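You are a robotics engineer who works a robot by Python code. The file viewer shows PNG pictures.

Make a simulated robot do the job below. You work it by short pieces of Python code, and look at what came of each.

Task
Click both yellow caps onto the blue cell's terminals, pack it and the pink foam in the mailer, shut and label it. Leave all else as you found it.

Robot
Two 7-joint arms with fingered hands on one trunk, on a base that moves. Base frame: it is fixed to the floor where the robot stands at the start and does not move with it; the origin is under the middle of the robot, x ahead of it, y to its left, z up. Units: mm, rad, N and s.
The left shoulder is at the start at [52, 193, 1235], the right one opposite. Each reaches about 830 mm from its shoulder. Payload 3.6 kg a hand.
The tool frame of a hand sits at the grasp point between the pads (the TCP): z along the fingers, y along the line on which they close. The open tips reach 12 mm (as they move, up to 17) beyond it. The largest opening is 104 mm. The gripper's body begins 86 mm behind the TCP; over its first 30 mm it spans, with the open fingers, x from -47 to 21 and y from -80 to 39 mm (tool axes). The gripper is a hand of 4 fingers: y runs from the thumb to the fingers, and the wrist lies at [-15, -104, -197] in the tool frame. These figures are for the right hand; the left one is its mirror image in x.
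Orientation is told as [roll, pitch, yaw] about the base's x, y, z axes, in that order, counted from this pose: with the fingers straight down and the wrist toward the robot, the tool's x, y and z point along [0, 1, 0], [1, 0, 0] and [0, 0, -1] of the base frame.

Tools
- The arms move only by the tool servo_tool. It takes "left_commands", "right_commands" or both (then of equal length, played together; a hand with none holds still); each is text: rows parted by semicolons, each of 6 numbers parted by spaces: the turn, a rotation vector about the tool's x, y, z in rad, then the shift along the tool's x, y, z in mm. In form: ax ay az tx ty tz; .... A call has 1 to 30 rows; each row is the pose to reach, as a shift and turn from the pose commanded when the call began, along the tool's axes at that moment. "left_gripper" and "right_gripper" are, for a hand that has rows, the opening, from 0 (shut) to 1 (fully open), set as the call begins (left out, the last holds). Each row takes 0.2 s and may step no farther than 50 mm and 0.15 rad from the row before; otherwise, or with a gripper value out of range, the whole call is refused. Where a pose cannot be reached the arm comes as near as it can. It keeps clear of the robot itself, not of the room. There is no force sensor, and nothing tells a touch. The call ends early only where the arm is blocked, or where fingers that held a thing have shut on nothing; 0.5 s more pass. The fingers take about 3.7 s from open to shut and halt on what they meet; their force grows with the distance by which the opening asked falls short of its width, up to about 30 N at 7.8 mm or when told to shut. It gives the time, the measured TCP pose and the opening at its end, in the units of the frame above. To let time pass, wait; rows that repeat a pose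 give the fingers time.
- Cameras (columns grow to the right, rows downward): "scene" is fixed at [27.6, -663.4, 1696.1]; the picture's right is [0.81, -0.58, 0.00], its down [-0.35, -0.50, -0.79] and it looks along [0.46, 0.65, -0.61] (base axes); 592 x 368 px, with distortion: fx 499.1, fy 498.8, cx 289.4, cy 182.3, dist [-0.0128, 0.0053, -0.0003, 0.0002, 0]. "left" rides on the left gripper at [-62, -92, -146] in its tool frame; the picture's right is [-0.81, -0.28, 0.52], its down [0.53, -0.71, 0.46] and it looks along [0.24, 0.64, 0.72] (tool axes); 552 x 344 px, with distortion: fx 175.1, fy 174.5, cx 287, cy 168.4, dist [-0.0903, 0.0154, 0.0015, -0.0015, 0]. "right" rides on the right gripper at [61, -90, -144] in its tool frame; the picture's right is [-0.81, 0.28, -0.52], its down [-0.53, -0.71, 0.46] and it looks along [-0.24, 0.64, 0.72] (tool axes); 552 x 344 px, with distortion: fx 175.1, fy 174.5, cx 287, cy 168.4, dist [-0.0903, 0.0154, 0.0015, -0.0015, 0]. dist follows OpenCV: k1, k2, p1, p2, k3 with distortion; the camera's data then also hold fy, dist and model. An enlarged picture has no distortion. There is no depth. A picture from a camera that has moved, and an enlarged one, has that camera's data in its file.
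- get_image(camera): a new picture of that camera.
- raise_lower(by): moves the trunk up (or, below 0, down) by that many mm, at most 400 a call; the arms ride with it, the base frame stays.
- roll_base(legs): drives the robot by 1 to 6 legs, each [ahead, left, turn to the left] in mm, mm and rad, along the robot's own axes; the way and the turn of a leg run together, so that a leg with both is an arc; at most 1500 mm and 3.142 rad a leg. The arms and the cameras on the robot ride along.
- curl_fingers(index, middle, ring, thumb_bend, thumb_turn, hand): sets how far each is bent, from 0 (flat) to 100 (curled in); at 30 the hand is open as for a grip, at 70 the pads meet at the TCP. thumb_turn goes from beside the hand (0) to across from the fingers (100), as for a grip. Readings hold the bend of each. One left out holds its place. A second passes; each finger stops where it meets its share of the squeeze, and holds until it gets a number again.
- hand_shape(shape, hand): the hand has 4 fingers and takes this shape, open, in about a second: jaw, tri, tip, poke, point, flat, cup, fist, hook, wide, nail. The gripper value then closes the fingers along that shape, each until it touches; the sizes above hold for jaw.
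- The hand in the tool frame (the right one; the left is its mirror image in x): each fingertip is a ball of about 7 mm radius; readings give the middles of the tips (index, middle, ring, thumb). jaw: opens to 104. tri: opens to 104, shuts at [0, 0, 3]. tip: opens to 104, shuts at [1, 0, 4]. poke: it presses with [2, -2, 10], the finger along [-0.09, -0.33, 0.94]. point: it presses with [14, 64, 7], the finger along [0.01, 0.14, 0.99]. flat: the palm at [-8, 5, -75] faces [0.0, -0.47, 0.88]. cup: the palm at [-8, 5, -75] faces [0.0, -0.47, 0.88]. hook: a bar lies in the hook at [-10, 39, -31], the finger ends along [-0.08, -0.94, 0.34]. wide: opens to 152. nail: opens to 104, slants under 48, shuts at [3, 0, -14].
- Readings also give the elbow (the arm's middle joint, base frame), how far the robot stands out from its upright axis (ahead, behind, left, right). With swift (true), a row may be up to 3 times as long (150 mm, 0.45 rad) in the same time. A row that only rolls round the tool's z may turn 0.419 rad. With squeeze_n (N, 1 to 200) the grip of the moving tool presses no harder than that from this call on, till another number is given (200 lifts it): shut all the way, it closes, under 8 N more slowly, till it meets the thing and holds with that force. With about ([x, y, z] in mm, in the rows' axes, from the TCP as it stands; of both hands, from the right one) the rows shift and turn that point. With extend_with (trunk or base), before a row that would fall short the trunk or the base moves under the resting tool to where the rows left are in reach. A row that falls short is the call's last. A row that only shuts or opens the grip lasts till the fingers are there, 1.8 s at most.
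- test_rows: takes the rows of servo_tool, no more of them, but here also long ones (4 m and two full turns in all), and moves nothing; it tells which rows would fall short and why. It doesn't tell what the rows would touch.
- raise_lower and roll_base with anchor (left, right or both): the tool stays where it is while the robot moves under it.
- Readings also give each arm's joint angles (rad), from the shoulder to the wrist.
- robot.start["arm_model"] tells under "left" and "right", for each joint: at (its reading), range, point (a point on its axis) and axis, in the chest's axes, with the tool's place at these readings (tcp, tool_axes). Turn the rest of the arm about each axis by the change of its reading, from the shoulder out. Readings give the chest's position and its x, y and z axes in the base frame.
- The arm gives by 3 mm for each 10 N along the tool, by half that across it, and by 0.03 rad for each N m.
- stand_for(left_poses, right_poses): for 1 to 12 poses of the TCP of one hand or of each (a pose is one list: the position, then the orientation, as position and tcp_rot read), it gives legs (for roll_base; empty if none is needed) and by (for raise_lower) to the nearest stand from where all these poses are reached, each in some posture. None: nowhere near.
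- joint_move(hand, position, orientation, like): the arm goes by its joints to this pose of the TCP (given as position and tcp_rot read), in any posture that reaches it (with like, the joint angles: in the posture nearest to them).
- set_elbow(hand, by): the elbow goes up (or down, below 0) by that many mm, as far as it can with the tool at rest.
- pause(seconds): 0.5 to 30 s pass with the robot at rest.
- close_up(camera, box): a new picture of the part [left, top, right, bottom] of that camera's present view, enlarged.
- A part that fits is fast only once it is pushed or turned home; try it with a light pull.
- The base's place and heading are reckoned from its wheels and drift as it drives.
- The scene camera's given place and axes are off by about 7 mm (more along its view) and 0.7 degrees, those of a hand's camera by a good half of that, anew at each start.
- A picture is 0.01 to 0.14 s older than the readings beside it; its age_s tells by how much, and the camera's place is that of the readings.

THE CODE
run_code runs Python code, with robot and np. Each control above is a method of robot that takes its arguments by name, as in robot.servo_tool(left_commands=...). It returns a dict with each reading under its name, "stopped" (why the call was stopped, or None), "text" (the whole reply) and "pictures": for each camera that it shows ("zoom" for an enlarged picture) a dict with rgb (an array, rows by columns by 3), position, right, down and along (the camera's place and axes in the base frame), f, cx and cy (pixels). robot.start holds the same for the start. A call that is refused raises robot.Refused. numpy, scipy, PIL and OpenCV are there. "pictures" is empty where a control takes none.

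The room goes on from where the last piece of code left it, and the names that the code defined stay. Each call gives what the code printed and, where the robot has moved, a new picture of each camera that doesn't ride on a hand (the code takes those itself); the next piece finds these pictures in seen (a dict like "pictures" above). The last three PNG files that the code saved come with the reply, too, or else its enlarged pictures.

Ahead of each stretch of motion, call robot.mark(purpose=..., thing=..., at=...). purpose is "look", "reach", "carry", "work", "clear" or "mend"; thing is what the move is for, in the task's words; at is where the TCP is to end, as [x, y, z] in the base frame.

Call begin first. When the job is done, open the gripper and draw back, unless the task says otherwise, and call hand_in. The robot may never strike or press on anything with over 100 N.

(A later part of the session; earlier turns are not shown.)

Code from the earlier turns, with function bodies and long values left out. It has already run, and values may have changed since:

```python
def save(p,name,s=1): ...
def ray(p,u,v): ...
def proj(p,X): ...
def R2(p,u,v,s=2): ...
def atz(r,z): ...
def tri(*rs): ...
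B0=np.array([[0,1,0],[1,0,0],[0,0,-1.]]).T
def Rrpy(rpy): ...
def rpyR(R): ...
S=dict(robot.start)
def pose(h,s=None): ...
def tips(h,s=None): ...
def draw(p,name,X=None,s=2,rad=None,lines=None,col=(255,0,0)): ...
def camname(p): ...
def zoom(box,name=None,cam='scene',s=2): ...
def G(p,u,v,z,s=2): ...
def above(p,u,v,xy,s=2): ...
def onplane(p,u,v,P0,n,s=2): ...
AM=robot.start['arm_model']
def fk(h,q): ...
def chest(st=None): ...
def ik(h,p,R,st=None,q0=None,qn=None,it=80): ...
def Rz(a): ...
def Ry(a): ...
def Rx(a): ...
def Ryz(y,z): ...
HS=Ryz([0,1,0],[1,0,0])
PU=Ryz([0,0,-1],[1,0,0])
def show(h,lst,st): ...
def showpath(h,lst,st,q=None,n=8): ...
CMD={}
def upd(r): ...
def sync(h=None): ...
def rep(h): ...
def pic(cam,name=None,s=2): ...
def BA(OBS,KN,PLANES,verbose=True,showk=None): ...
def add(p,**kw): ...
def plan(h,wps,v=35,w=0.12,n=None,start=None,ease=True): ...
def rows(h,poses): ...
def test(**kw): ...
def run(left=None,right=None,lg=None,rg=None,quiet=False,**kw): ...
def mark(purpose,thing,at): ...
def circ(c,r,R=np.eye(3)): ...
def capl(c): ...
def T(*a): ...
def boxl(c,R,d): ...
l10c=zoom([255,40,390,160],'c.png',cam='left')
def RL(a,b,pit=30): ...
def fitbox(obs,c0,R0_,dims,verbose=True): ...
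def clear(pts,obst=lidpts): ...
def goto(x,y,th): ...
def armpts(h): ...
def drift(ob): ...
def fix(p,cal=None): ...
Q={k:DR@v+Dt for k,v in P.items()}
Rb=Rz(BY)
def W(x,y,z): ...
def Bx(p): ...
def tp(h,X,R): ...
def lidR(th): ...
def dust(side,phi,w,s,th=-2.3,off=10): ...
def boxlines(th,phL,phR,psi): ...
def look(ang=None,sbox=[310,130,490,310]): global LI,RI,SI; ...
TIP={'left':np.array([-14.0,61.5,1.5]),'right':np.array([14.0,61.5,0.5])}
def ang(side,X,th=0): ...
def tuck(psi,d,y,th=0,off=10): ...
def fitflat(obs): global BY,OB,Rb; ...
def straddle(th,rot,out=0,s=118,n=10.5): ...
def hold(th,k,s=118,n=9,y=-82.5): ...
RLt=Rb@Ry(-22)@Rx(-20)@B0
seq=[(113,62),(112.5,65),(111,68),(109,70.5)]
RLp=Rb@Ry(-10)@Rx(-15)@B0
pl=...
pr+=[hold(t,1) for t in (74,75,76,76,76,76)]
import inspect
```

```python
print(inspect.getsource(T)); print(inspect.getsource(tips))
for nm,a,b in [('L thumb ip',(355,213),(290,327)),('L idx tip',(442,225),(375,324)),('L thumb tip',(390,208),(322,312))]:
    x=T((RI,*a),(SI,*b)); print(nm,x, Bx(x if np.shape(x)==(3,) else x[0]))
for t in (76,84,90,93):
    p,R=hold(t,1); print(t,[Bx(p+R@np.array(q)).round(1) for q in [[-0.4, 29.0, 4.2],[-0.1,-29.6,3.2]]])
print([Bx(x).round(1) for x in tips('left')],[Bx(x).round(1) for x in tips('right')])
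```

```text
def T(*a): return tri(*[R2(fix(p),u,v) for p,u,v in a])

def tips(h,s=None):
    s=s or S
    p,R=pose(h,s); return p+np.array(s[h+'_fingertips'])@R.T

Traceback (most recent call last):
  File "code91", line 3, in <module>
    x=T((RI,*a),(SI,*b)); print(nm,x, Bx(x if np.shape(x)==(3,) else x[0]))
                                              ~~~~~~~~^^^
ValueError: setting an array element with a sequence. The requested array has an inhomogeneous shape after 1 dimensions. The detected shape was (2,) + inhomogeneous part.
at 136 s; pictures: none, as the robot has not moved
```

```python
for nm,a,b in [('L thumb ip',(355,213),(290,327)),('L idx tip',(442,225),(375,324)),('L thumb tip',(390,208),(322,312))]:
    x=T((RI,*a),(SI,*b)); print(nm,x, Bx(x[0]))
for t in (76,84,90,93):
    p,R=hold(t,1); print(t,[Bx(p+R@np.array(q)).round(1) for q in [[-0.4, 29.0, 4.2],[-0.1,-29.6,3.2]]])
print([Bx(x).round(1) for x in tips('left')],[Bx(x).round(1) for x in tips('right')])
```

```text
L thumb ip (array([642.93 ,  34.901, 920.121]), [1.3, 1.3]) [-177.698   58.128   88.121]
L idx tip (array([699.109,  24.784, 901.151]), [0.0, 0.0]) [-120.622   57.24    69.151]
L thumb tip (array([667.902,  37.047, 917.2  ]), [0.4, 0.4]) [-153.403   64.288   85.2  ]
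76 [array([-111.6,  -83.4,   36.5]), array([-161.7, -112.8,   28.3])]
84 [array([-115.7,  -83.4,   20.5]), array([-165.8, -112.8,   12.3])]
90 [array([-117.3,  -83.4,    8.2]), array([-167.3, -112.8,   -0. ])]
93 [array([-117.6,  -83.4,    2. ]), array([-167.6, -112.8,   -6.2])]
[array([-117.6,   61.7,   64.5]), array([-195.1,   98.6,  100.9]), array([-197.8,  113.3,  102.1]), array([-154.3,   62.9,   85.7])] [array([-110.3,  -83.2,   36.9]), array([-129.6, -128.2,   73.1]), array([-122.8, -146.1,   72.6]), array([-160.3, -112.7,   28.5])]
at 136 s; pictures: none, as the robot has not moved
```

```python
TIP['left']=np.array([-12.5,63.4,-0.6])
tl=tp('left',W(-126,62,8.2),RLp)
Lp=plan('left',[tp('left',W(-121,62,40),RLp),tl],n=9)
zs=[Bx(p+R@TIP['left'])[2] for p,R in Lp];print(np.round(zs,1))
ths=[min(90,max(76,90-np.degrees(np.arcsin((z-8.2)/126)))) for z in zs];print(np.round(ths,1))
Rp=[hold(t,1) for t in ths]
test(left=Lp,right=Rp)
mark('work','mailer lid',tl[0])
run(left=Lp,right=Rp)
print([Bx(x).round(1) for x in tips('left')][0],[Bx(x).round(1) for x in tips('right')][0])
look(None)
```

```text
[60.1 53.2 46.2 39.3 32.3 25.3 18.4 11.4  8.2]
[76.  76.  76.  76.  79.  82.2 85.4 88.6 90. ]
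every row is in reach
left fingertips at the last pose, as now bent (base frame): [[692.0, 30.0, 841.0], [622.0, 79.0, 877.0], [622.0, 95.0, 878.0], [657.0, 38.0, 862.0]]
right fingertips at the last pose, as now bent (base frame): [[681.0, -116.0, 840.0], [655.0, -157.0, 877.0], [659.0, -176.0, 876.0], [626.0, -137.0, 832.0]]
{"left joints allow a turn about the tool's z of": [5.76, -1.745], "right joints allow a turn about the tool's z of": [1.745, -2.967]}
left pos [634.   51.1 825.8] rpy [-15.2 -10.   -9.4] dev [-1.5 -1.   0.4] [-0.2  0.  -0.1] gap 96.0 q [0.944, 0.726, -1.272, 2.039, 0.065, -0.939, 1.337] stop None t 138.1
   tips [[-12.5, 63.4, -0.6], [10.1, -6.7, -57.7], [23.8, -9.2, -63.2], [-18.5, 30.9, -27.1]] bend [29.0, 100.0, 100.0, 99.0, 87.0] elb [385.3, 397.9, 1027.6]
right pos [ 654.1 -128.   839.7] rpy [26.4 -9.3 21. ] dev [ 1.3 -1.6  0.2] [ 0.2 -0.2  0. ] gap 44.0 q [0.405, 0.752, -0.323, 1.873, 1.124, -0.77, 0.061] stop None t 138.1
   tips [[-0.4, 29.0, 4.2], [-7.8, -4.1, -46.4], [-24.7, -7.2, -54.8], [-0.1, -29.6, 3.2]] bend [52.0, 93.0, 95.0, 53.0, 100.0] elb [304.0, -381.9, 1003.6]
[-127.4   60.7    8.6] [-115.8  -84.8    8.5]
at 138 s; pictures: scene, a.png, b.png, c.png
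```

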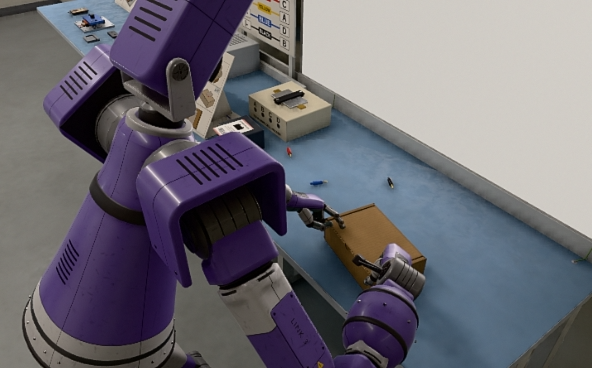

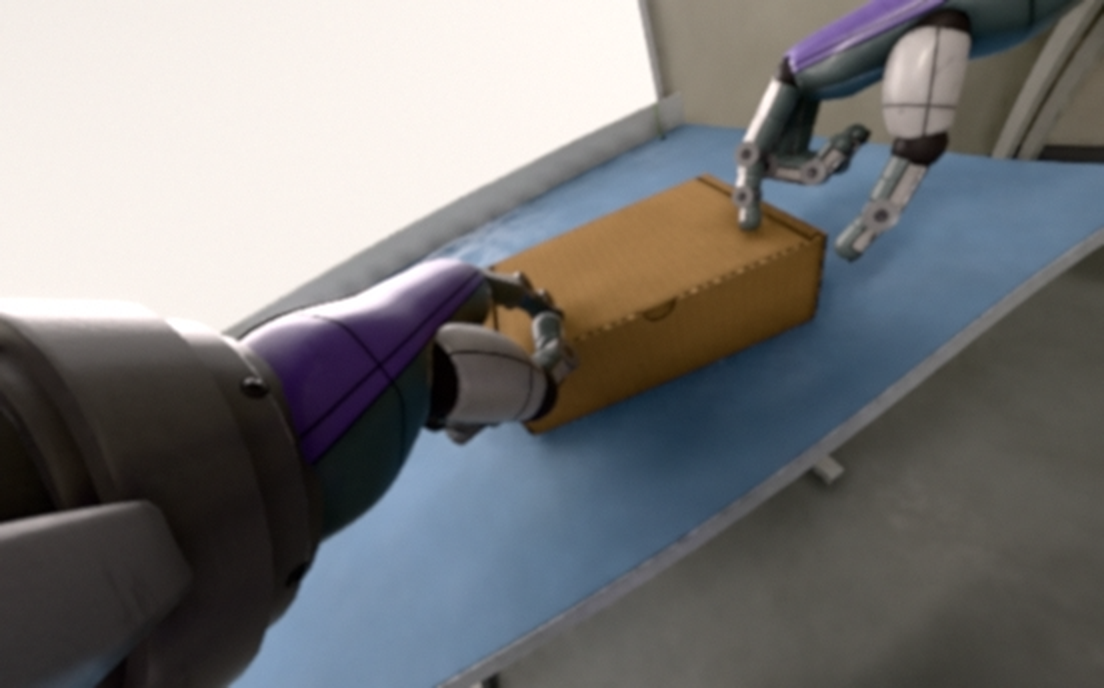

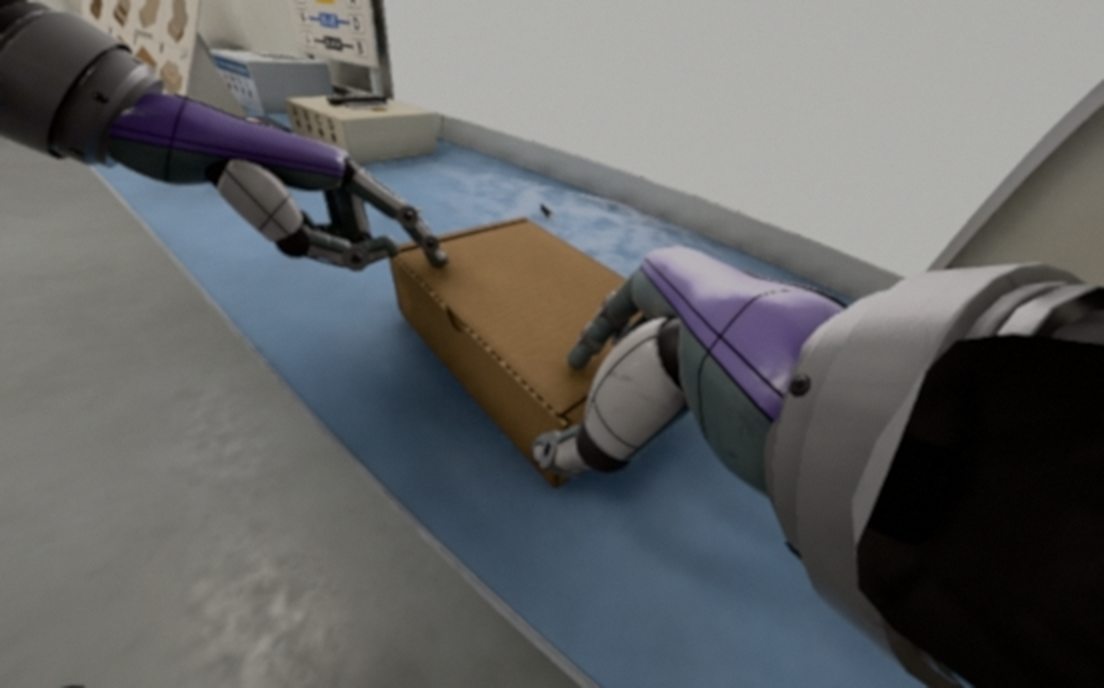

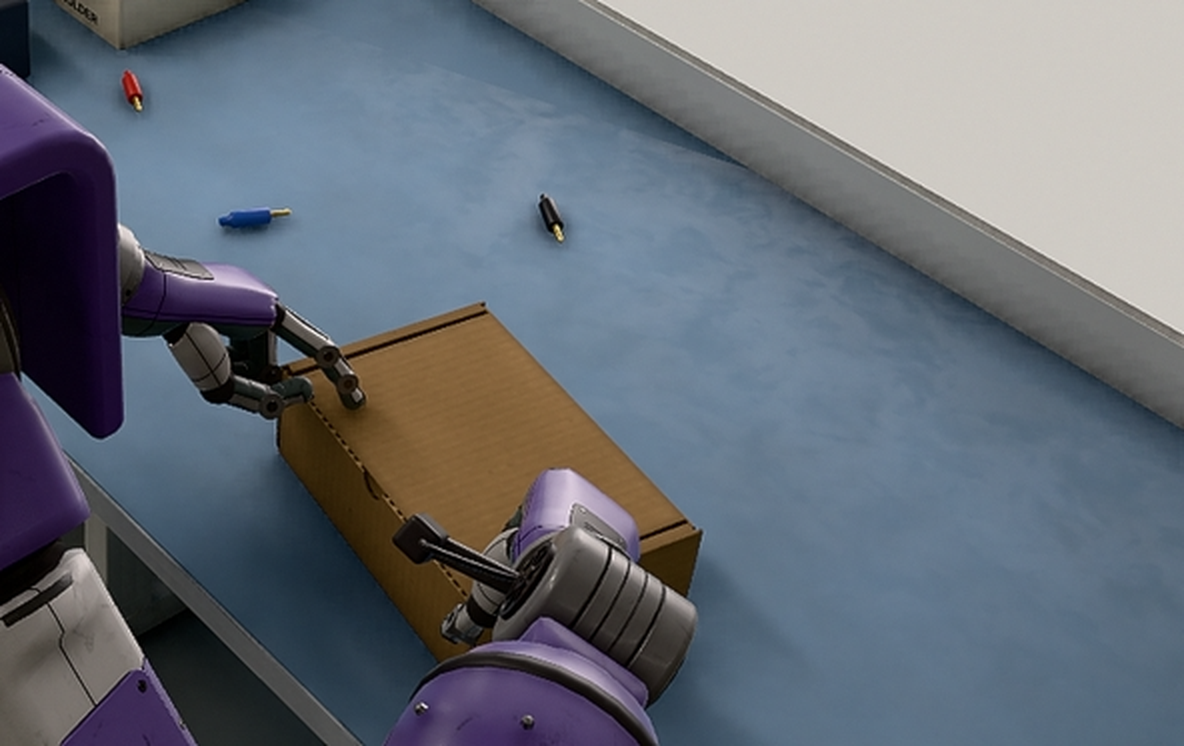

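```python
a=zoom([320,70,430,170],'a.png','left');b=zoom([180,100,300,230],'b.png','right');c=zoom([345,195,425,265],'c.png')
```

```text
at 138 s; pictures: a.png, b.png, c.png
```

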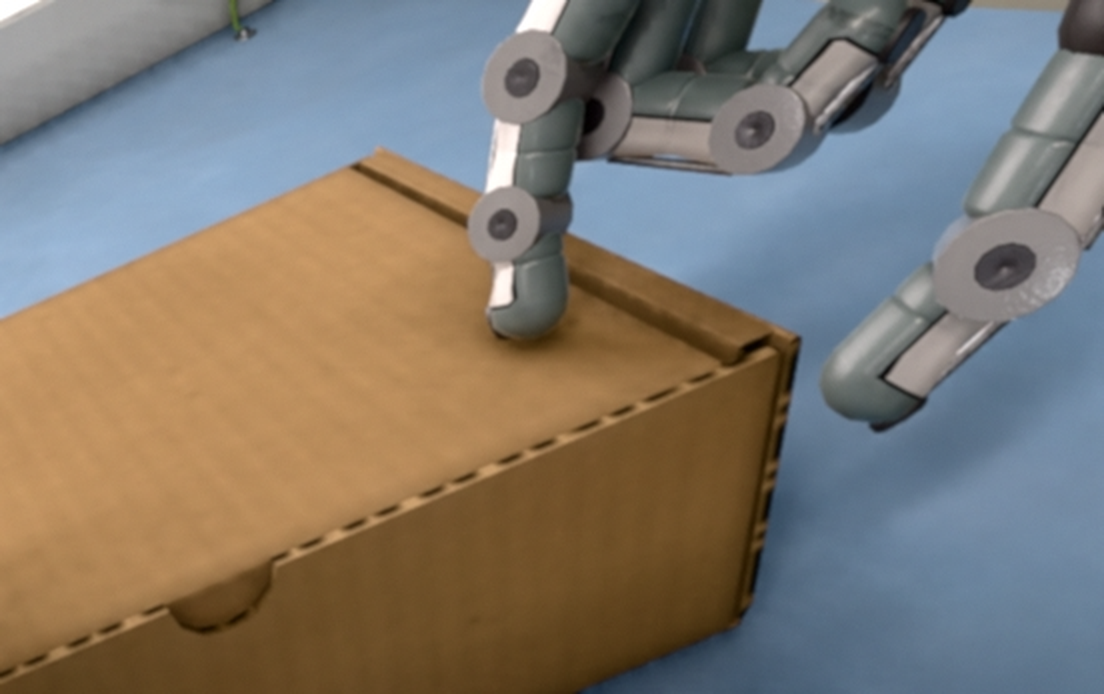

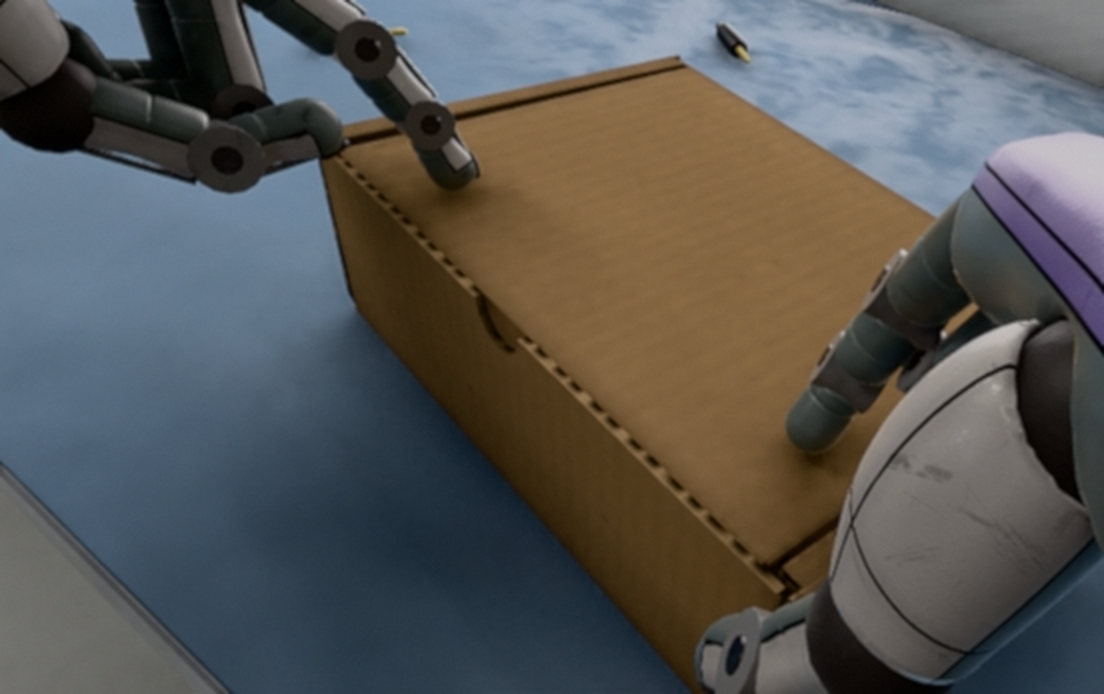

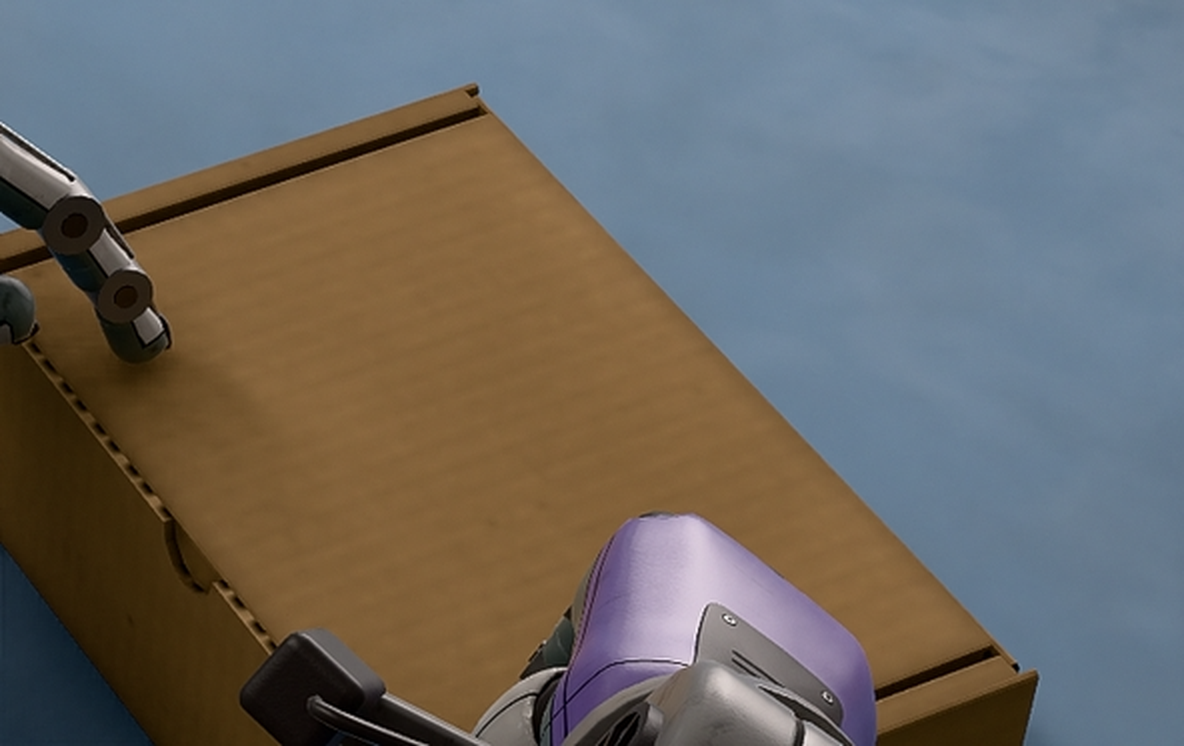

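```python
dz=np.array([0,0,-4.])
mark('work','mailer lid',CMD['left'][0]+dz)
run(left=plan('left',[(CMD['left'][0]+dz,None)],n=2),right=plan('right',[(CMD['right'][0]+dz,None)],n=2))
print([Bx(x).round(1) for x in tips('left')][0],[Bx(x).round(1) for x in tips('right')][0])
a=zoom([320,70,430,170],'a.png','left');b=zoom([180,100,300,230],'b.png','right');c=zoom([345,195,425,265],'c.png')
```

```text
{"left joints allow a turn about the tool's z of": [5.76, -1.92], "right joints allow a turn about the tool's z of": [1.745, -2.967]}
left pos [633.4  52.4 822.2] rpy [-15.2 -10.   -9.4] dev [-2.1  0.3  0.8] [-0.2  0.  -0.1] gap 96.0 q [0.939, 0.723, -1.272, 2.03, 0.058, -0.932, 1.339] stop None t 138.9
   tips [[-12.5, 63.4, -0.6], [10.1, -6.7, -57.7], [23.8, -9.2, -63.2], [-18.5, 30.9, -27.1]] bend [29.0, 100.0, 100.0, 99.0, 87.0] elb [383.7, 397.2, 1025.7]
right pos [ 653.4 -128.1  837.7] rpy [26.4 -9.5 21. ] dev [ 0.6 -1.7  2.2] [ 0.3 -0.3  0. ] gap 43.5 q [0.401, 0.747, -0.326, 1.868, 1.124, -0.759, 0.052] stop None t 138.9
   tips [[-0.4, 29.0, 4.2], [-7.8, -4.1, -46.4], [-24.7, -7.2, -54.8], [-0.1, -29.6, 3.2]] bend [53.0, 93.0, 95.0, 53.0, 100.0] elb [302.3, -384.1, 1001.5]
[-128.2   61.9    5. ] [-116.5  -85.     6.6]
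at 139 s; pictures: scene, a.png, b.png, c.png
```

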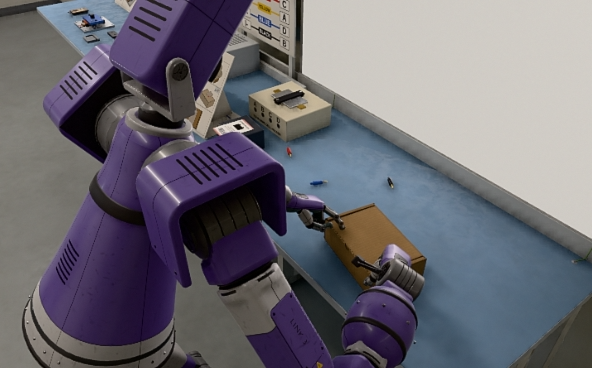

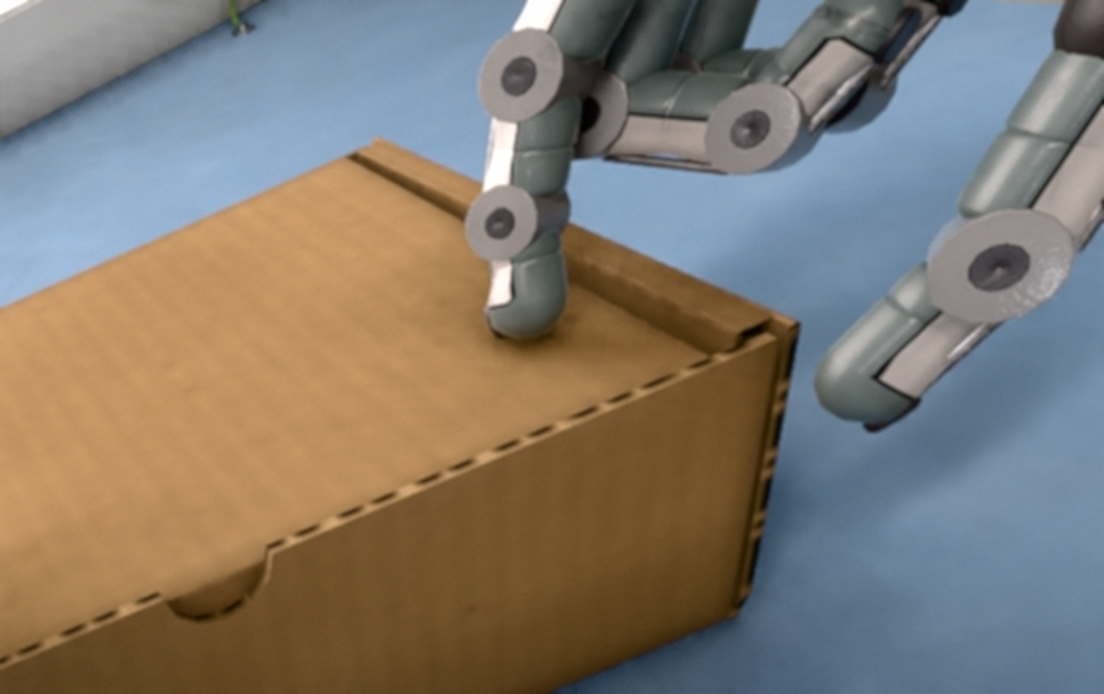

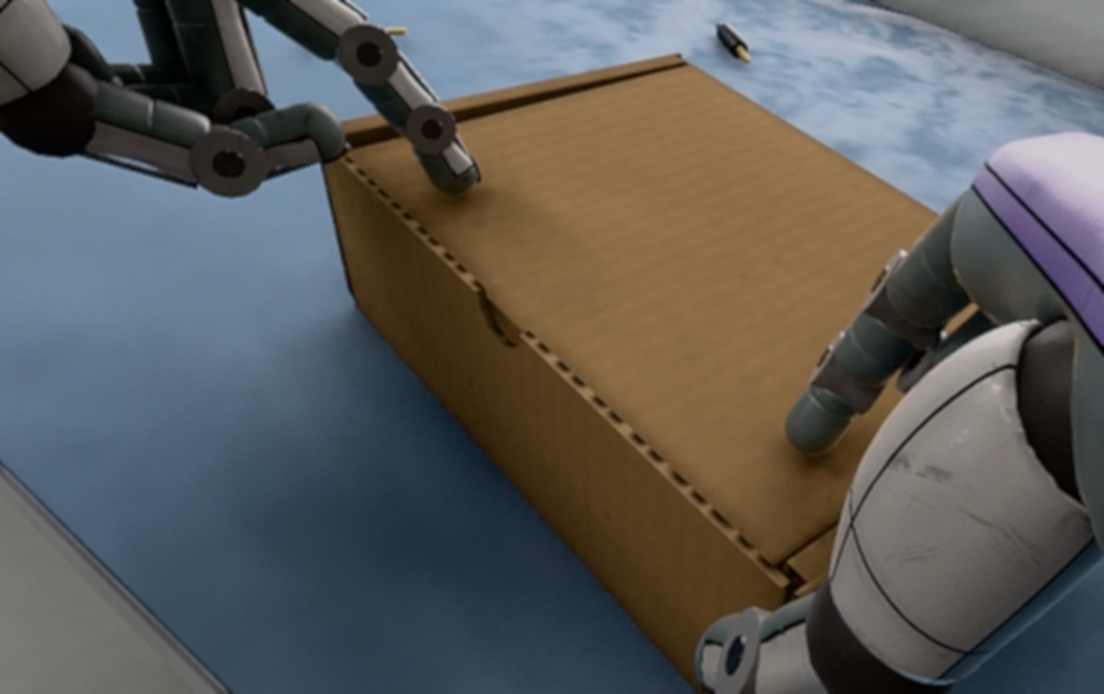

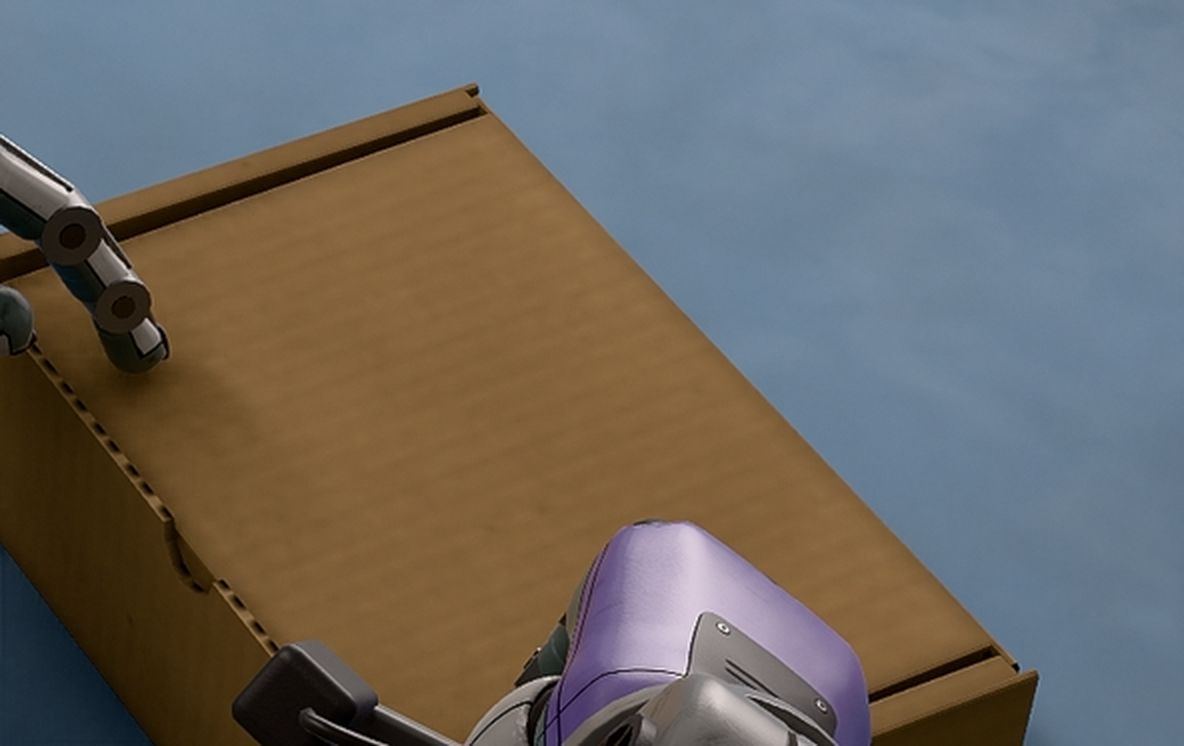

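```python
Z1=zoom([195,100,285,156],'a.png');Z2=zoom([170,45,270,140],'b.png')
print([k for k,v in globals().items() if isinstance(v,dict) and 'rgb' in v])
import os;print(os.getcwd(),sorted(os.listdir('.')))
save(l10c,'c.png',2)
```

```text
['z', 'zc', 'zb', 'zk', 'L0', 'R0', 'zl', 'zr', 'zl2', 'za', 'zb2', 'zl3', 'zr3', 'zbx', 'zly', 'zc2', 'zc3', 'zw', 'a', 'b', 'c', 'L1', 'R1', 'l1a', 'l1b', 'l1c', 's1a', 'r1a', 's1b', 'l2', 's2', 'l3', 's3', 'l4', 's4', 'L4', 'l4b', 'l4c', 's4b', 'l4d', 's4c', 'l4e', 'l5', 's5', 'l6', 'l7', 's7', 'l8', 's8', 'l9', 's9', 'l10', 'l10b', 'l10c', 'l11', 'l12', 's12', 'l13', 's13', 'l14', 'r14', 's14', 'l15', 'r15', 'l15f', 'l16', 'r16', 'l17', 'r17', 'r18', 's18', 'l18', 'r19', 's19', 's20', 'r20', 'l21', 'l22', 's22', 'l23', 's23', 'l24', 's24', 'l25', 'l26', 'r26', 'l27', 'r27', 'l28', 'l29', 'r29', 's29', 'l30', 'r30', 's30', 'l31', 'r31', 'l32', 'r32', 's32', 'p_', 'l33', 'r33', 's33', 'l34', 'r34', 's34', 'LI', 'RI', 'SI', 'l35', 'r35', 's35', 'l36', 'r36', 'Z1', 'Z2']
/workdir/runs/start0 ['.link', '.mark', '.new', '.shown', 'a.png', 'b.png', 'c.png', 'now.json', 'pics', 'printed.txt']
at 139 s; pictures: a.png, b.png, c.png
```

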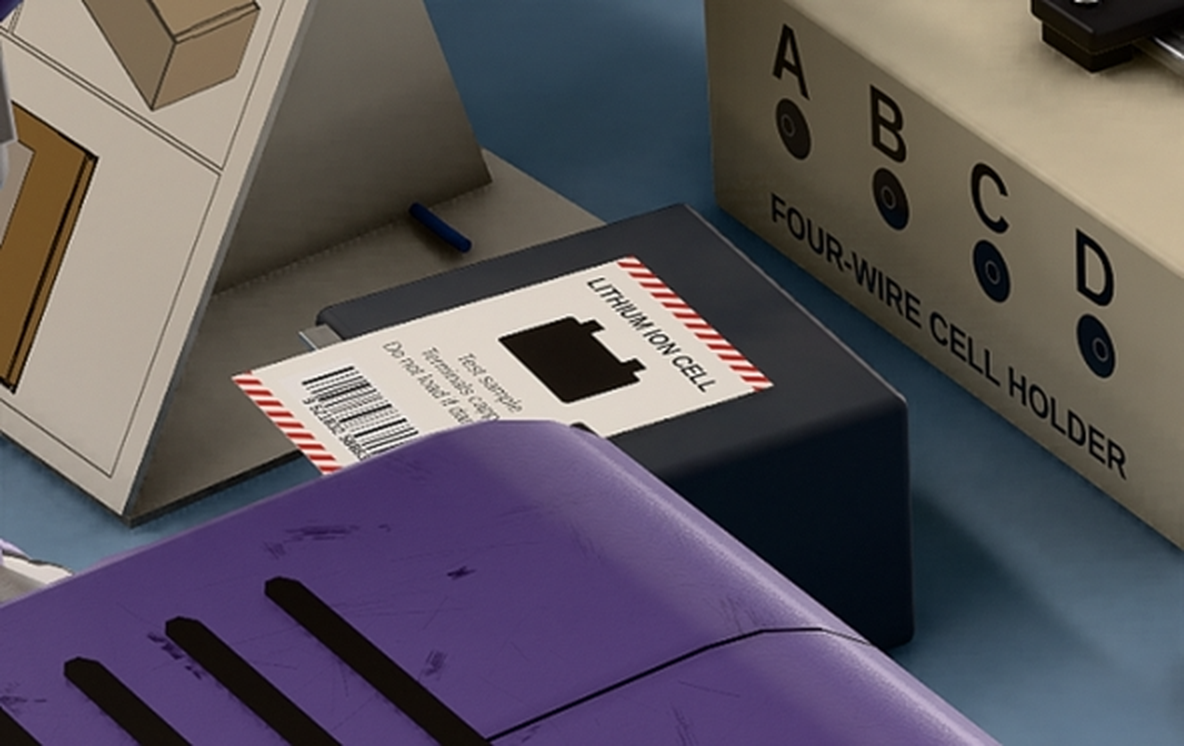

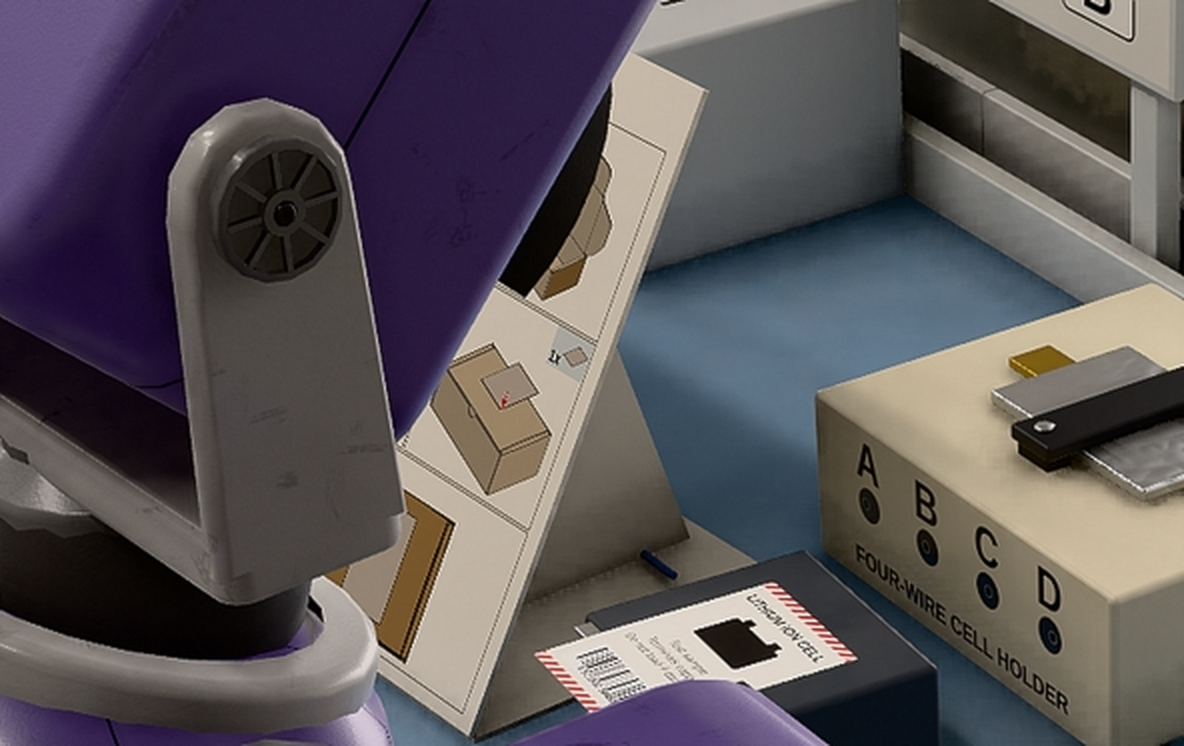

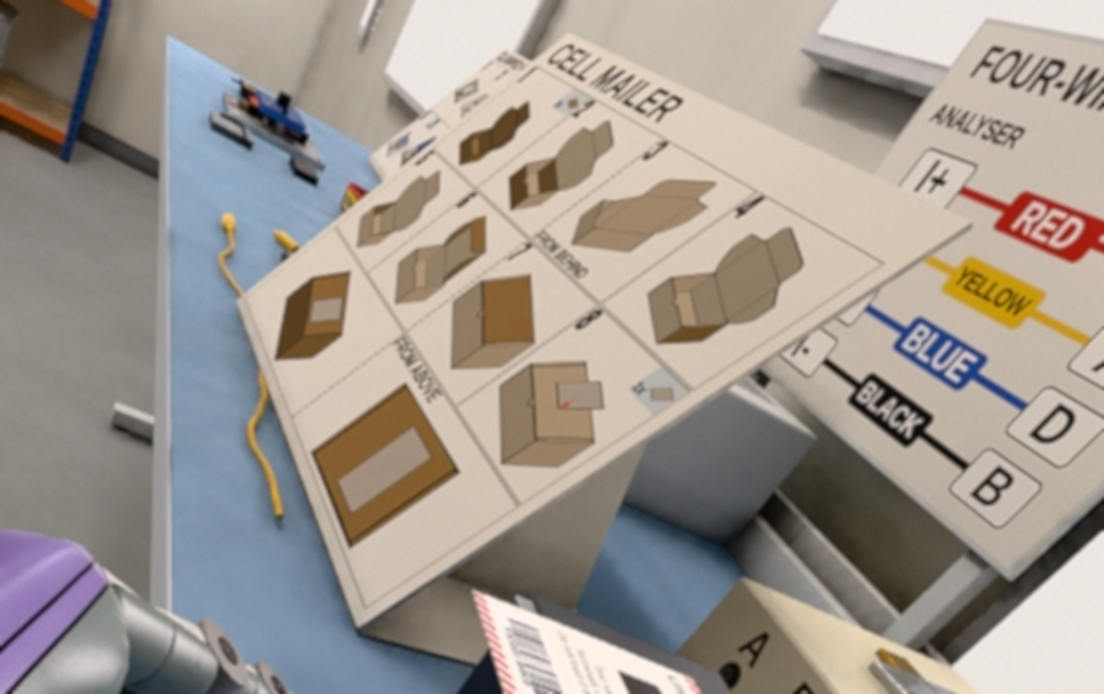

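```python
import cv2
src=np.float32([[405,383],[459,471],[351,546],[313,454]]);dst=np.float32([[0,114.2],[0,-114.2],[-149.6,-114.2],[-149.6,114.2]])
H=cv2.getPerspectiveTransform(src,dst)
print(cv2.perspectiveTransform(np.float32([[[413,427],[431,455],[351,512],[338,481]]]),H))
im=cv2.resize(np.array(l10c['rgb']),None,fx=2,fy=2,interpolation=cv2.INTER_CUBIC)
H2=cv2.getPerspectiveTransform(src,np.float32([[600,700],[828,700],[828,850],[600,850]]))
from PIL import Image
Image.fromarray(cv2.warpPerspective(im,H2,(1050,950))).save('a.png')
print({k:np.round(v,1) for k,v in Q.items() if k.startswith('lab')})
for nm,uv in dict(FL=(232,377),BL=(636,257),BR=(773,386)).items(): print(nm,G(Z1,*uv,835.5))
for nm,uv in dict(peelFL=(298,331),bodyFL=(320,309),bodyBL=(686,204),bodyBR=(906,397)).items(): print(nm,G(Z1,*uv,834))
print('card foot',G(Z1,130,527,760.3),G(Z1,130,515,765))
print(T((Z2,708,91),(l10c,971,228)),T((Z1,130,520),(l10c,358,628)))
print(HS,PU,B0)
```

```text
[[[ -18.866   17.638]
  [ -17.274  -55.328]
  [-132.987  -54.835]
  [-132.505   20.686]]]
{'labFR': array([651.2, 577.6, 834.6]), 'labFL': array([654.8, 651.8, 836.4]), 'labBL': array([767.5, 646. , 837.2])}
FL [655.409 653.221 835.5  ]
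BL [769.908 646.837 835.5  ]
BR [764.814 571.468 835.5  ]
peelFL [681.093 666.095 834.   ]
bodyFL [691.042 672.636 834.   ]
bodyBL [796.31 665.53 834.  ]
bodyBR [790.658 549.951 834.   ]
card foot [650.908 715.967 760.3  ] [650.576 714.319 765.   ]
(array([ 803.388,  729.072, 1021.927]), [5.5, 5.5]) (array([653.751, 712.317, 762.349]), [4.1, 4.1])
[[ 0.  0.  1.]
 [ 0.  1.  0.]
 [-1.  0.  0.]] [[ 0.  0.  1.]
 [-1.  0.  0.]
 [ 0. -1.  0.]] [[ 0.  1.  0.]
 [ 1.  0.  0.]
 [ 0.  0. -1.]]
at 139 s; pictures: a.png
```

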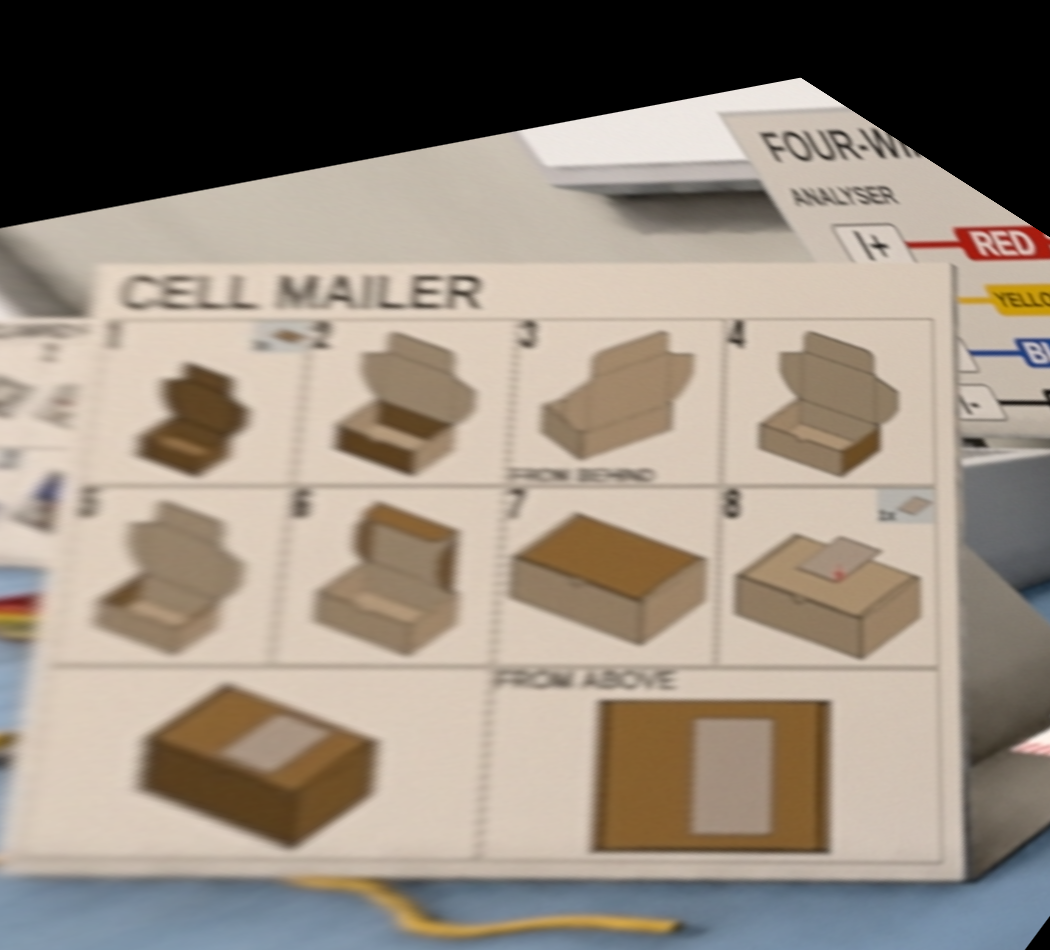

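```python
print(AM['left']['range']);print([k for k in S if k not in('pictures','text')])
qL=np.array(S['left_joints']) if 'left_joints' in S else None
print(qL)
```

```text
[[-1.15192, 2.96706], [-0.40143, 2.56563], [-2.56563, 2.56563], [0.03491, 2.51327], [-2.86234, 2.86234], [-2.00713, 2.00713], [-3.00197, 3.00197]]
['stopped', 'clock', 'left_position', 'left_tcp_rot', 'left_finger_gap', 'left_shape', 'left_bend', 'left_fingertips', 'left_joint angles', 'left_elbow', 'right_position', 'right_tcp_rot', 'right_finger_gap', 'right_shape', 'right_bend', 'right_fingertips', 'right_joint angles', 'right_elbow', 'trunk travel left (down, up)', 'robot x, y, heading', 'stands out', 'chest position', 'chest axes', 'arm_model', "left joints allow a turn about the tool's z of", "right joints allow a turn about the tool's z of", 'stopped in row 4 (left hand)']
None
at 139 s; pictures: none, as the robot has not moved
```

```python
qL=np.array(S['left_joint angles'])
PD=np.array([[0,0,1],[1,0,0],[0,1,0.]])  # palm down: x left, y up, z forward
print(np.linalg.det(PD),armpts('left').round(),S['trunk travel left (down, up)'],S['stands out'])
pk=np.array([665,615,836.]);pl=W(-122,-18,22)
for nm,Rk,pits in (('PD',PD,(10,20,30)),('PU',PU,(0,10))):
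  for pit in pits:
    for yw in (-3,15):
        print(nm,pit,yw)
        R1=Rz(yw)@Ry(pit)@Rk;R2_=Rz(yw-6)@Ry(pit)@Rk
        lst=[('now',*CMD['left'])]
        if nm=='PU': lst.append(('mid',[600,300,900],RL(0,0,20)))
        lst+=[('pre',pk-[50,0,0],R1),('pick',pk,R1),('up',pk+[-20,0,70],R1),('over',pl+[0,0,60],R2_),('place',pl,R2_)]
        showpath('left',lst,None,qL)
```

```text
1.0 [[ 250.  137. 1235.]
 [ 248.  205. 1235.]
 [ 283.  268. 1175.]
 [ 384.  395. 1026.]
 [ 436.  319.  999.]
 [ 511.  138.  988.]
 [ 548.  120.  952.]] [-463.0, 73.0] [500.0, 260.0, 447.0, 475.0]
PD 10 -3
l now [ 0.37  0.31 -0.51  2.02  0.16 -1.01  0.5 ] err 0.0 0 m6 9 elb [270. 286. 933.] wr [513. 139. 987.]
l pre [ 0.7   0.72 -0.15  0.05  0.16  1.65  0.79] err 65.3 0.0 m6 0.13 elb [ 344.  410. 1018.] wr [395. 603. 809.]
l pick [ 0.61  0.73 -0.13  0.35  0.19  1.42  0.75] err 81.8 79.7 m6 1.43 elb [ 324.  412. 1012.] wr [439. 595. 819.]
l up [ 0.81  0.77 -0.17  0.05  0.13  1.59  0.82] err 20.5 73.6 m6 1.42 elb [ 362.  423. 1041.] wr [431. 629. 849.]
l over [ 0.31 -0.08 -0.64  1.4   0.49  0.79 -0.67] err 0.0 1629.2 m6 0.69 elb [253. 163. 924.] wr [478.  -1. 845.]
l place [ 0.38 -0.13 -0.61  1.08  0.39  0.99 -0.51] err 0.0 0.0 m6 0.82 elb [275. 149. 928.] wr [478.  -1. 785.]
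PD 10 15
l now [ 0.37  0.31 -0.51  2.02  0.16 -1.01  0.5 ] err 0.0 0 m6 9 elb [270. 286. 933.] wr [513. 139. 987.]
l pre [ 0.5   0.67 -0.12  0.38  0.49  1.37  0.46] err 18.5 0.0 m6 0.05 elb [301. 397. 993.] wr [403. 565. 781.]
l pick [ 0.78  0.62 -0.21  0.08  0.39  1.42  0.51] err 33.9 31.7 m6 1.3 elb [ 369.  386. 1009.] wr [449. 558. 791.]
l up [0.33 0.72 0.06 0.81 0.5  1.08 0.37] err 0.0 27.1 m6 1.12 elb [ 260.  414. 1001.] wr [436. 575. 837.]
l over [ 0.37 -0.21 -0.72  1.22  0.73  1.1  -1.02] err 0.0 0.0 m6 0.8 elb [272. 121. 934.] wr [473. -68. 845.]
l place [ 0.45 -0.3  -0.62  0.84  0.58  1.28 -0.8 ] err 0.0 0.0 m6 1.12 elb [297.  98. 944.] wr [473. -68. 785.]
PD 20 -3
l now [ 0.37  0.31 -0.51  2.02  0.16 -1.01  0.5 ] err 0.0 0 m6 9 elb [270. 286. 933.] wr [513. 139. 987.]
l pre [ 0.51  0.78 -0.1   0.35  0.14  1.38  0.78] err 34.1 0.0 m6 0.11 elb [ 299.  425. 1018.] wr [392. 621. 826.]
l pick [ 0.81  0.74 -0.2   0.05  0.02  1.45  0.81] err 49.5 47.5 m6 1.32 elb [ 366.  414. 1034.] wr [437. 613. 835.]
l up [0.47 0.84 0.03 0.56 0.07 1.21 0.83] err 0.0 42.4 m6 1.28 elb [ 288.  440. 1032.] wr [425. 642. 875.]
l over [ 0.24 -0.09 -0.61  1.58  0.71  0.54 -0.92] err 0.0 0.0 m6 0.38 elb [232. 160. 925.] wr [470.   0. 883.]
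l place [ 0.32 -0.07 -0.66  1.32  0.64  0.73 -0.74] err 0.0 0.0 m6 0.59 elb [254. 165. 924.] wr [470.   0. 823.]
PD 20 15
l now [ 0.37  0.31 -0.51  2.02  0.16 -1.01  0.5 ] err 0.0 0 m6 9 elb [270. 286. 933.] wr [513. 139. 987.]
l pre [0.31 0.71 0.02 0.69 0.44 1.06 0.43] err 0.0 0.0 m6 0.09 elb [255. 408. 996.] wr [398. 572. 805.]
l pick [ 0.59  0.68 -0.1   0.41  0.36  1.12  0.47] err 0.0 0.0 m6 1.07 elb [ 322.  401. 1002.] wr [448. 572. 805.]
l up [0.16 0.74 0.22 1.08 0.43 0.76 0.39] err 0.0 0.0 m6 0.79 elb [ 221.  419. 1007.] wr [428. 572. 875.]
l over [ 0.34 -0.18 -0.77  1.41  1.    0.97 -1.27] err 0.0 0.0 m6 0.49 elb [260. 130. 931.] wr [465. -69. 883.]
l place [ 0.37 -0.23 -0.71  1.12  0.84  1.07 -1.02] err 0.0 0.0 m6 0.98 elb [272. 115. 935.] wr [465. -69. 823.]
PD 30 -3
l now [ 0.37  0.31 -0.51  2.02  0.16 -1.01  0.5 ] err 0.0 0 m6 9 elb [270. 286. 933.] wr [513. 139. 987.]
l pre [ 0.63  0.81 -0.13  0.19 -0.02  1.35  0.84] err 0.8 0.0 m6 0.04 elb [ 323.  432. 1032.] wr [393. 641. 845.]
l pick [ 0.84  0.77 -0.19  0.05 -0.12  1.33  0.85] err 19.7 17.4 m6 1.2 elb [ 367.  423. 1044.] wr [440. 630. 855.]
l up [ 0.27  0.87  0.22  0.86 -0.12  0.93  0.98] err 0.0 12.8 m6 0.96 elb [ 247.  447. 1036.] wr [423. 642. 914.]
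l over [ 0.06 -0.38 -0.35  1.73 -0.03  0.16 -0.43] err 1.6 0.0 m6 0.06 elb [190.  77. 954.] wr [467.   1. 922.]
l place [ 0.29 -0.03 -0.69  1.5   1.06  0.55 -1.15] err 0.0 0.0 m6 0.19 elb [245. 176. 923.] wr [468.   0. 862.]
PD 30 15
l now [ 0.37  0.31 -0.51  2.02  0.16 -1.01  0.5 ] err 0.0 0 m6 9 elb [270. 286. 933.] wr [513. 139. 987.]
l pre [0.13 0.73 0.17 0.99 0.38 0.73 0.46] err 0.0 0.0 m6 0.01 elb [ 213.  416. 1006.] wr [396. 572. 844.]
l pick [0.34 0.72 0.07 0.84 0.31 0.72 0.48] err 0.0 0.0 m6 0.72 elb [ 261.  414. 1002.] wr [446. 572. 844.]
l up [0.07 0.74 0.34 1.26 0.26 0.47 0.55] err 0.0 0.0 m6 0.5 elb [ 199.  421. 1013.] wr [426. 572. 914.]
l over [ 0.3  -0.19 -0.77  1.56  1.28  0.88 -1.56] err 0.0 0.0 m6 0.08 elb [250. 127. 931.] wr [463. -69. 922.]
l place [ 0.34 -0.19 -0.76  1.32  1.15  0.95 -1.3 ] err 0.0 0.0 m6 0.92 elb [261. 127. 932.] wr [463. -69. 862.]
PU 0 -3
l now [ 0.37  0.31 -0.51  2.02  0.16 -1.01  0.5 ] err 0.0 0 m6 9 elb [270. 286. 933.] wr [513. 139. 987.]
l mid [-0.09  0.32 -0.25  2.2  -1.04 -1.09  2.66] err 0.0 0.0 m6 0.57 elb [137. 292. 955.] wr [410. 196. 953.]
l pre [ 0.1   0.76  0.46  1.2   1.65 -0.76  2.01] err 0.0 0.0 m6 0.59 elb [ 206.  428. 1019.] wr [417. 610. 940.]
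l pick [ 0.3   0.8   0.3   1.06  1.64 -0.73  2.03] err 0.0 0.0 m6 0.73 elb [ 252.  435. 1023.] wr [467. 610. 940.]
l up [ 0.17  0.76  0.58  1.35  1.4  -0.91  2.27] err 0.0 0.0 m6 0.74 elb [ 220.  431. 1020.] wr [ 447.  610. 1010.]
l over [ 0.1  -0.38 -0.43  1.89 -0.61 -0.88  2.98] err 114.9 18.8 m6 0.89 elb [200.  76. 953.] wr [477.  -1. 983.]
l place [ 0.08 -0.38 -0.32  1.74 -0.59 -0.67  2.98] err 124.7 123.0 m6 0.7 elb [196.  78. 953.] wr [476.  11. 923.]
PU 0 15
l now [ 0.37  0.31 -0.51  2.02  0.16 -1.01  0.5 ] err 0.0 0 m6 9 elb [270. 286. 933.] wr [513. 139. 987.]
l mid [-0.09  0.32 -0.25  2.2  -1.04 -1.09  2.66] err 0.0 0.0 m6 0.57 elb [137. 292. 955.] wr [410. 196. 953.]
l pre [ 0.02  0.68  0.43  1.45  1.07 -0.52  2.76] err 0.0 0.0 m6 0.54 elb [ 184.  410. 1006.] wr [428. 549. 940.]
l pick [ 0.22  0.7   0.33  1.33  1.   -0.54  2.79] err 0.0 0.0 m6 0.52 elb [ 231.  412. 1000.] wr [478. 549. 940.]
l up [ 0.13  0.66  0.55  1.59  0.91 -0.78  2.87] err 0.0 0.0 m6 0.57 elb [207. 407. 999.] wr [ 458.  549. 1010.]
l over [ 0.06 -0.38 -0.42  1.75 -1.13 -0.84  2.98] err 297.4 194.8 m6 0.81 elb [188.  76. 956.] wr [463. -15. 935.]
l place [ 0.06 -0.38 -0.25  1.62 -1.19 -0.64  2.98] err 339.3 333.4 m6 0.67 elb [190.  80. 953.] wr [463.  18. 879.]
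PU 10 -3
l now [ 0.37  0.31 -0.51  2.02  0.16 -1.01  0.5 ] err 0.0 0 m6 9 elb [270. 286. 933.] wr [513. 139. 987.]
l mid [-0.09  0.32 -0.25  2.2  -1.04 -1.09  2.66] err 0.0 0.0 m6 0.57 elb [137. 292. 955.] wr [410. 196. 953.]
l pre [ 0.15  0.76  0.51  1.27  1.33 -0.93  2.27] err 0.0 0.0 m6 0.84 elb [ 216.  429. 1019.] wr [438. 609. 973.]
l pick [ 0.35  0.8   0.35  1.13  1.3  -0.9   2.29] err 0.0 0.0 m6 0.9 elb [ 262.  436. 1023.] wr [488. 609. 973.]
l up [ 0.27  0.76  0.6   1.39  1.16 -1.14  2.42] err 0.0 0.0 m6 0.93 elb [ 241.  431. 1018.] wr [ 468.  609. 1043.]
l over [ 0.22 -0.38 -0.46  1.9  -0.61 -1.19  2.98] err 122.4 31.2 m6 1.17 elb [233.  76. 949.] wr [ 503.   -5. 1015.]
l place [ 0.17 -0.38 -0.36  1.76 -0.6  -0.98  2.98] err 129.9 128.5 m6 1.01 elb [221.  78. 949.] wr [501.   4. 956.]
PU 10 15
l now [ 0.37  0.31 -0.51  2.02  0.16 -1.01  0.5 ] err 0.0 0 m6 9 elb [270. 286. 933.] wr [513. 139. 987.]
l mid [-0.09  0.32 -0.25  2.2  -1.04 -1.09  2.66] err 0.0 0.0 m6 0.57 elb [137. 292. 955.] wr [410. 196. 953.]
l pre [ 0.09  0.68  0.49  1.49  0.91 -0.82  2.86] err 0.0 0.0 m6 0.82 elb [ 200.  409. 1002.] wr [449. 555. 973.]
l pick [ 0.29  0.7   0.36  1.36  0.86 -0.82  2.89] err 0.0 0.0 m6 0.81 elb [ 247.  414. 1002.] wr [499. 555. 973.]
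l up [ 0.23  0.67  0.57  1.6   0.81 -1.07  2.91] err 0.0 0.0 m6 0.84 elb [232. 410. 998.] wr [ 479.  555. 1043.]
l over [ 0.21 -0.38 -0.45  1.77 -0.99 -1.19  2.98] err 273.9 180.2 m6 1.16 elb [231.  76. 949.] wr [503. -20. 977.]
l place [ 0.17 -0.38 -0.32  1.65 -1.01 -0.99  2.98] err 302.2 298.1 m6 1.02 elb [222.  79. 949.] wr [500.   3. 921.]
at 139 s; pictures: none, as the robot has not moved
```

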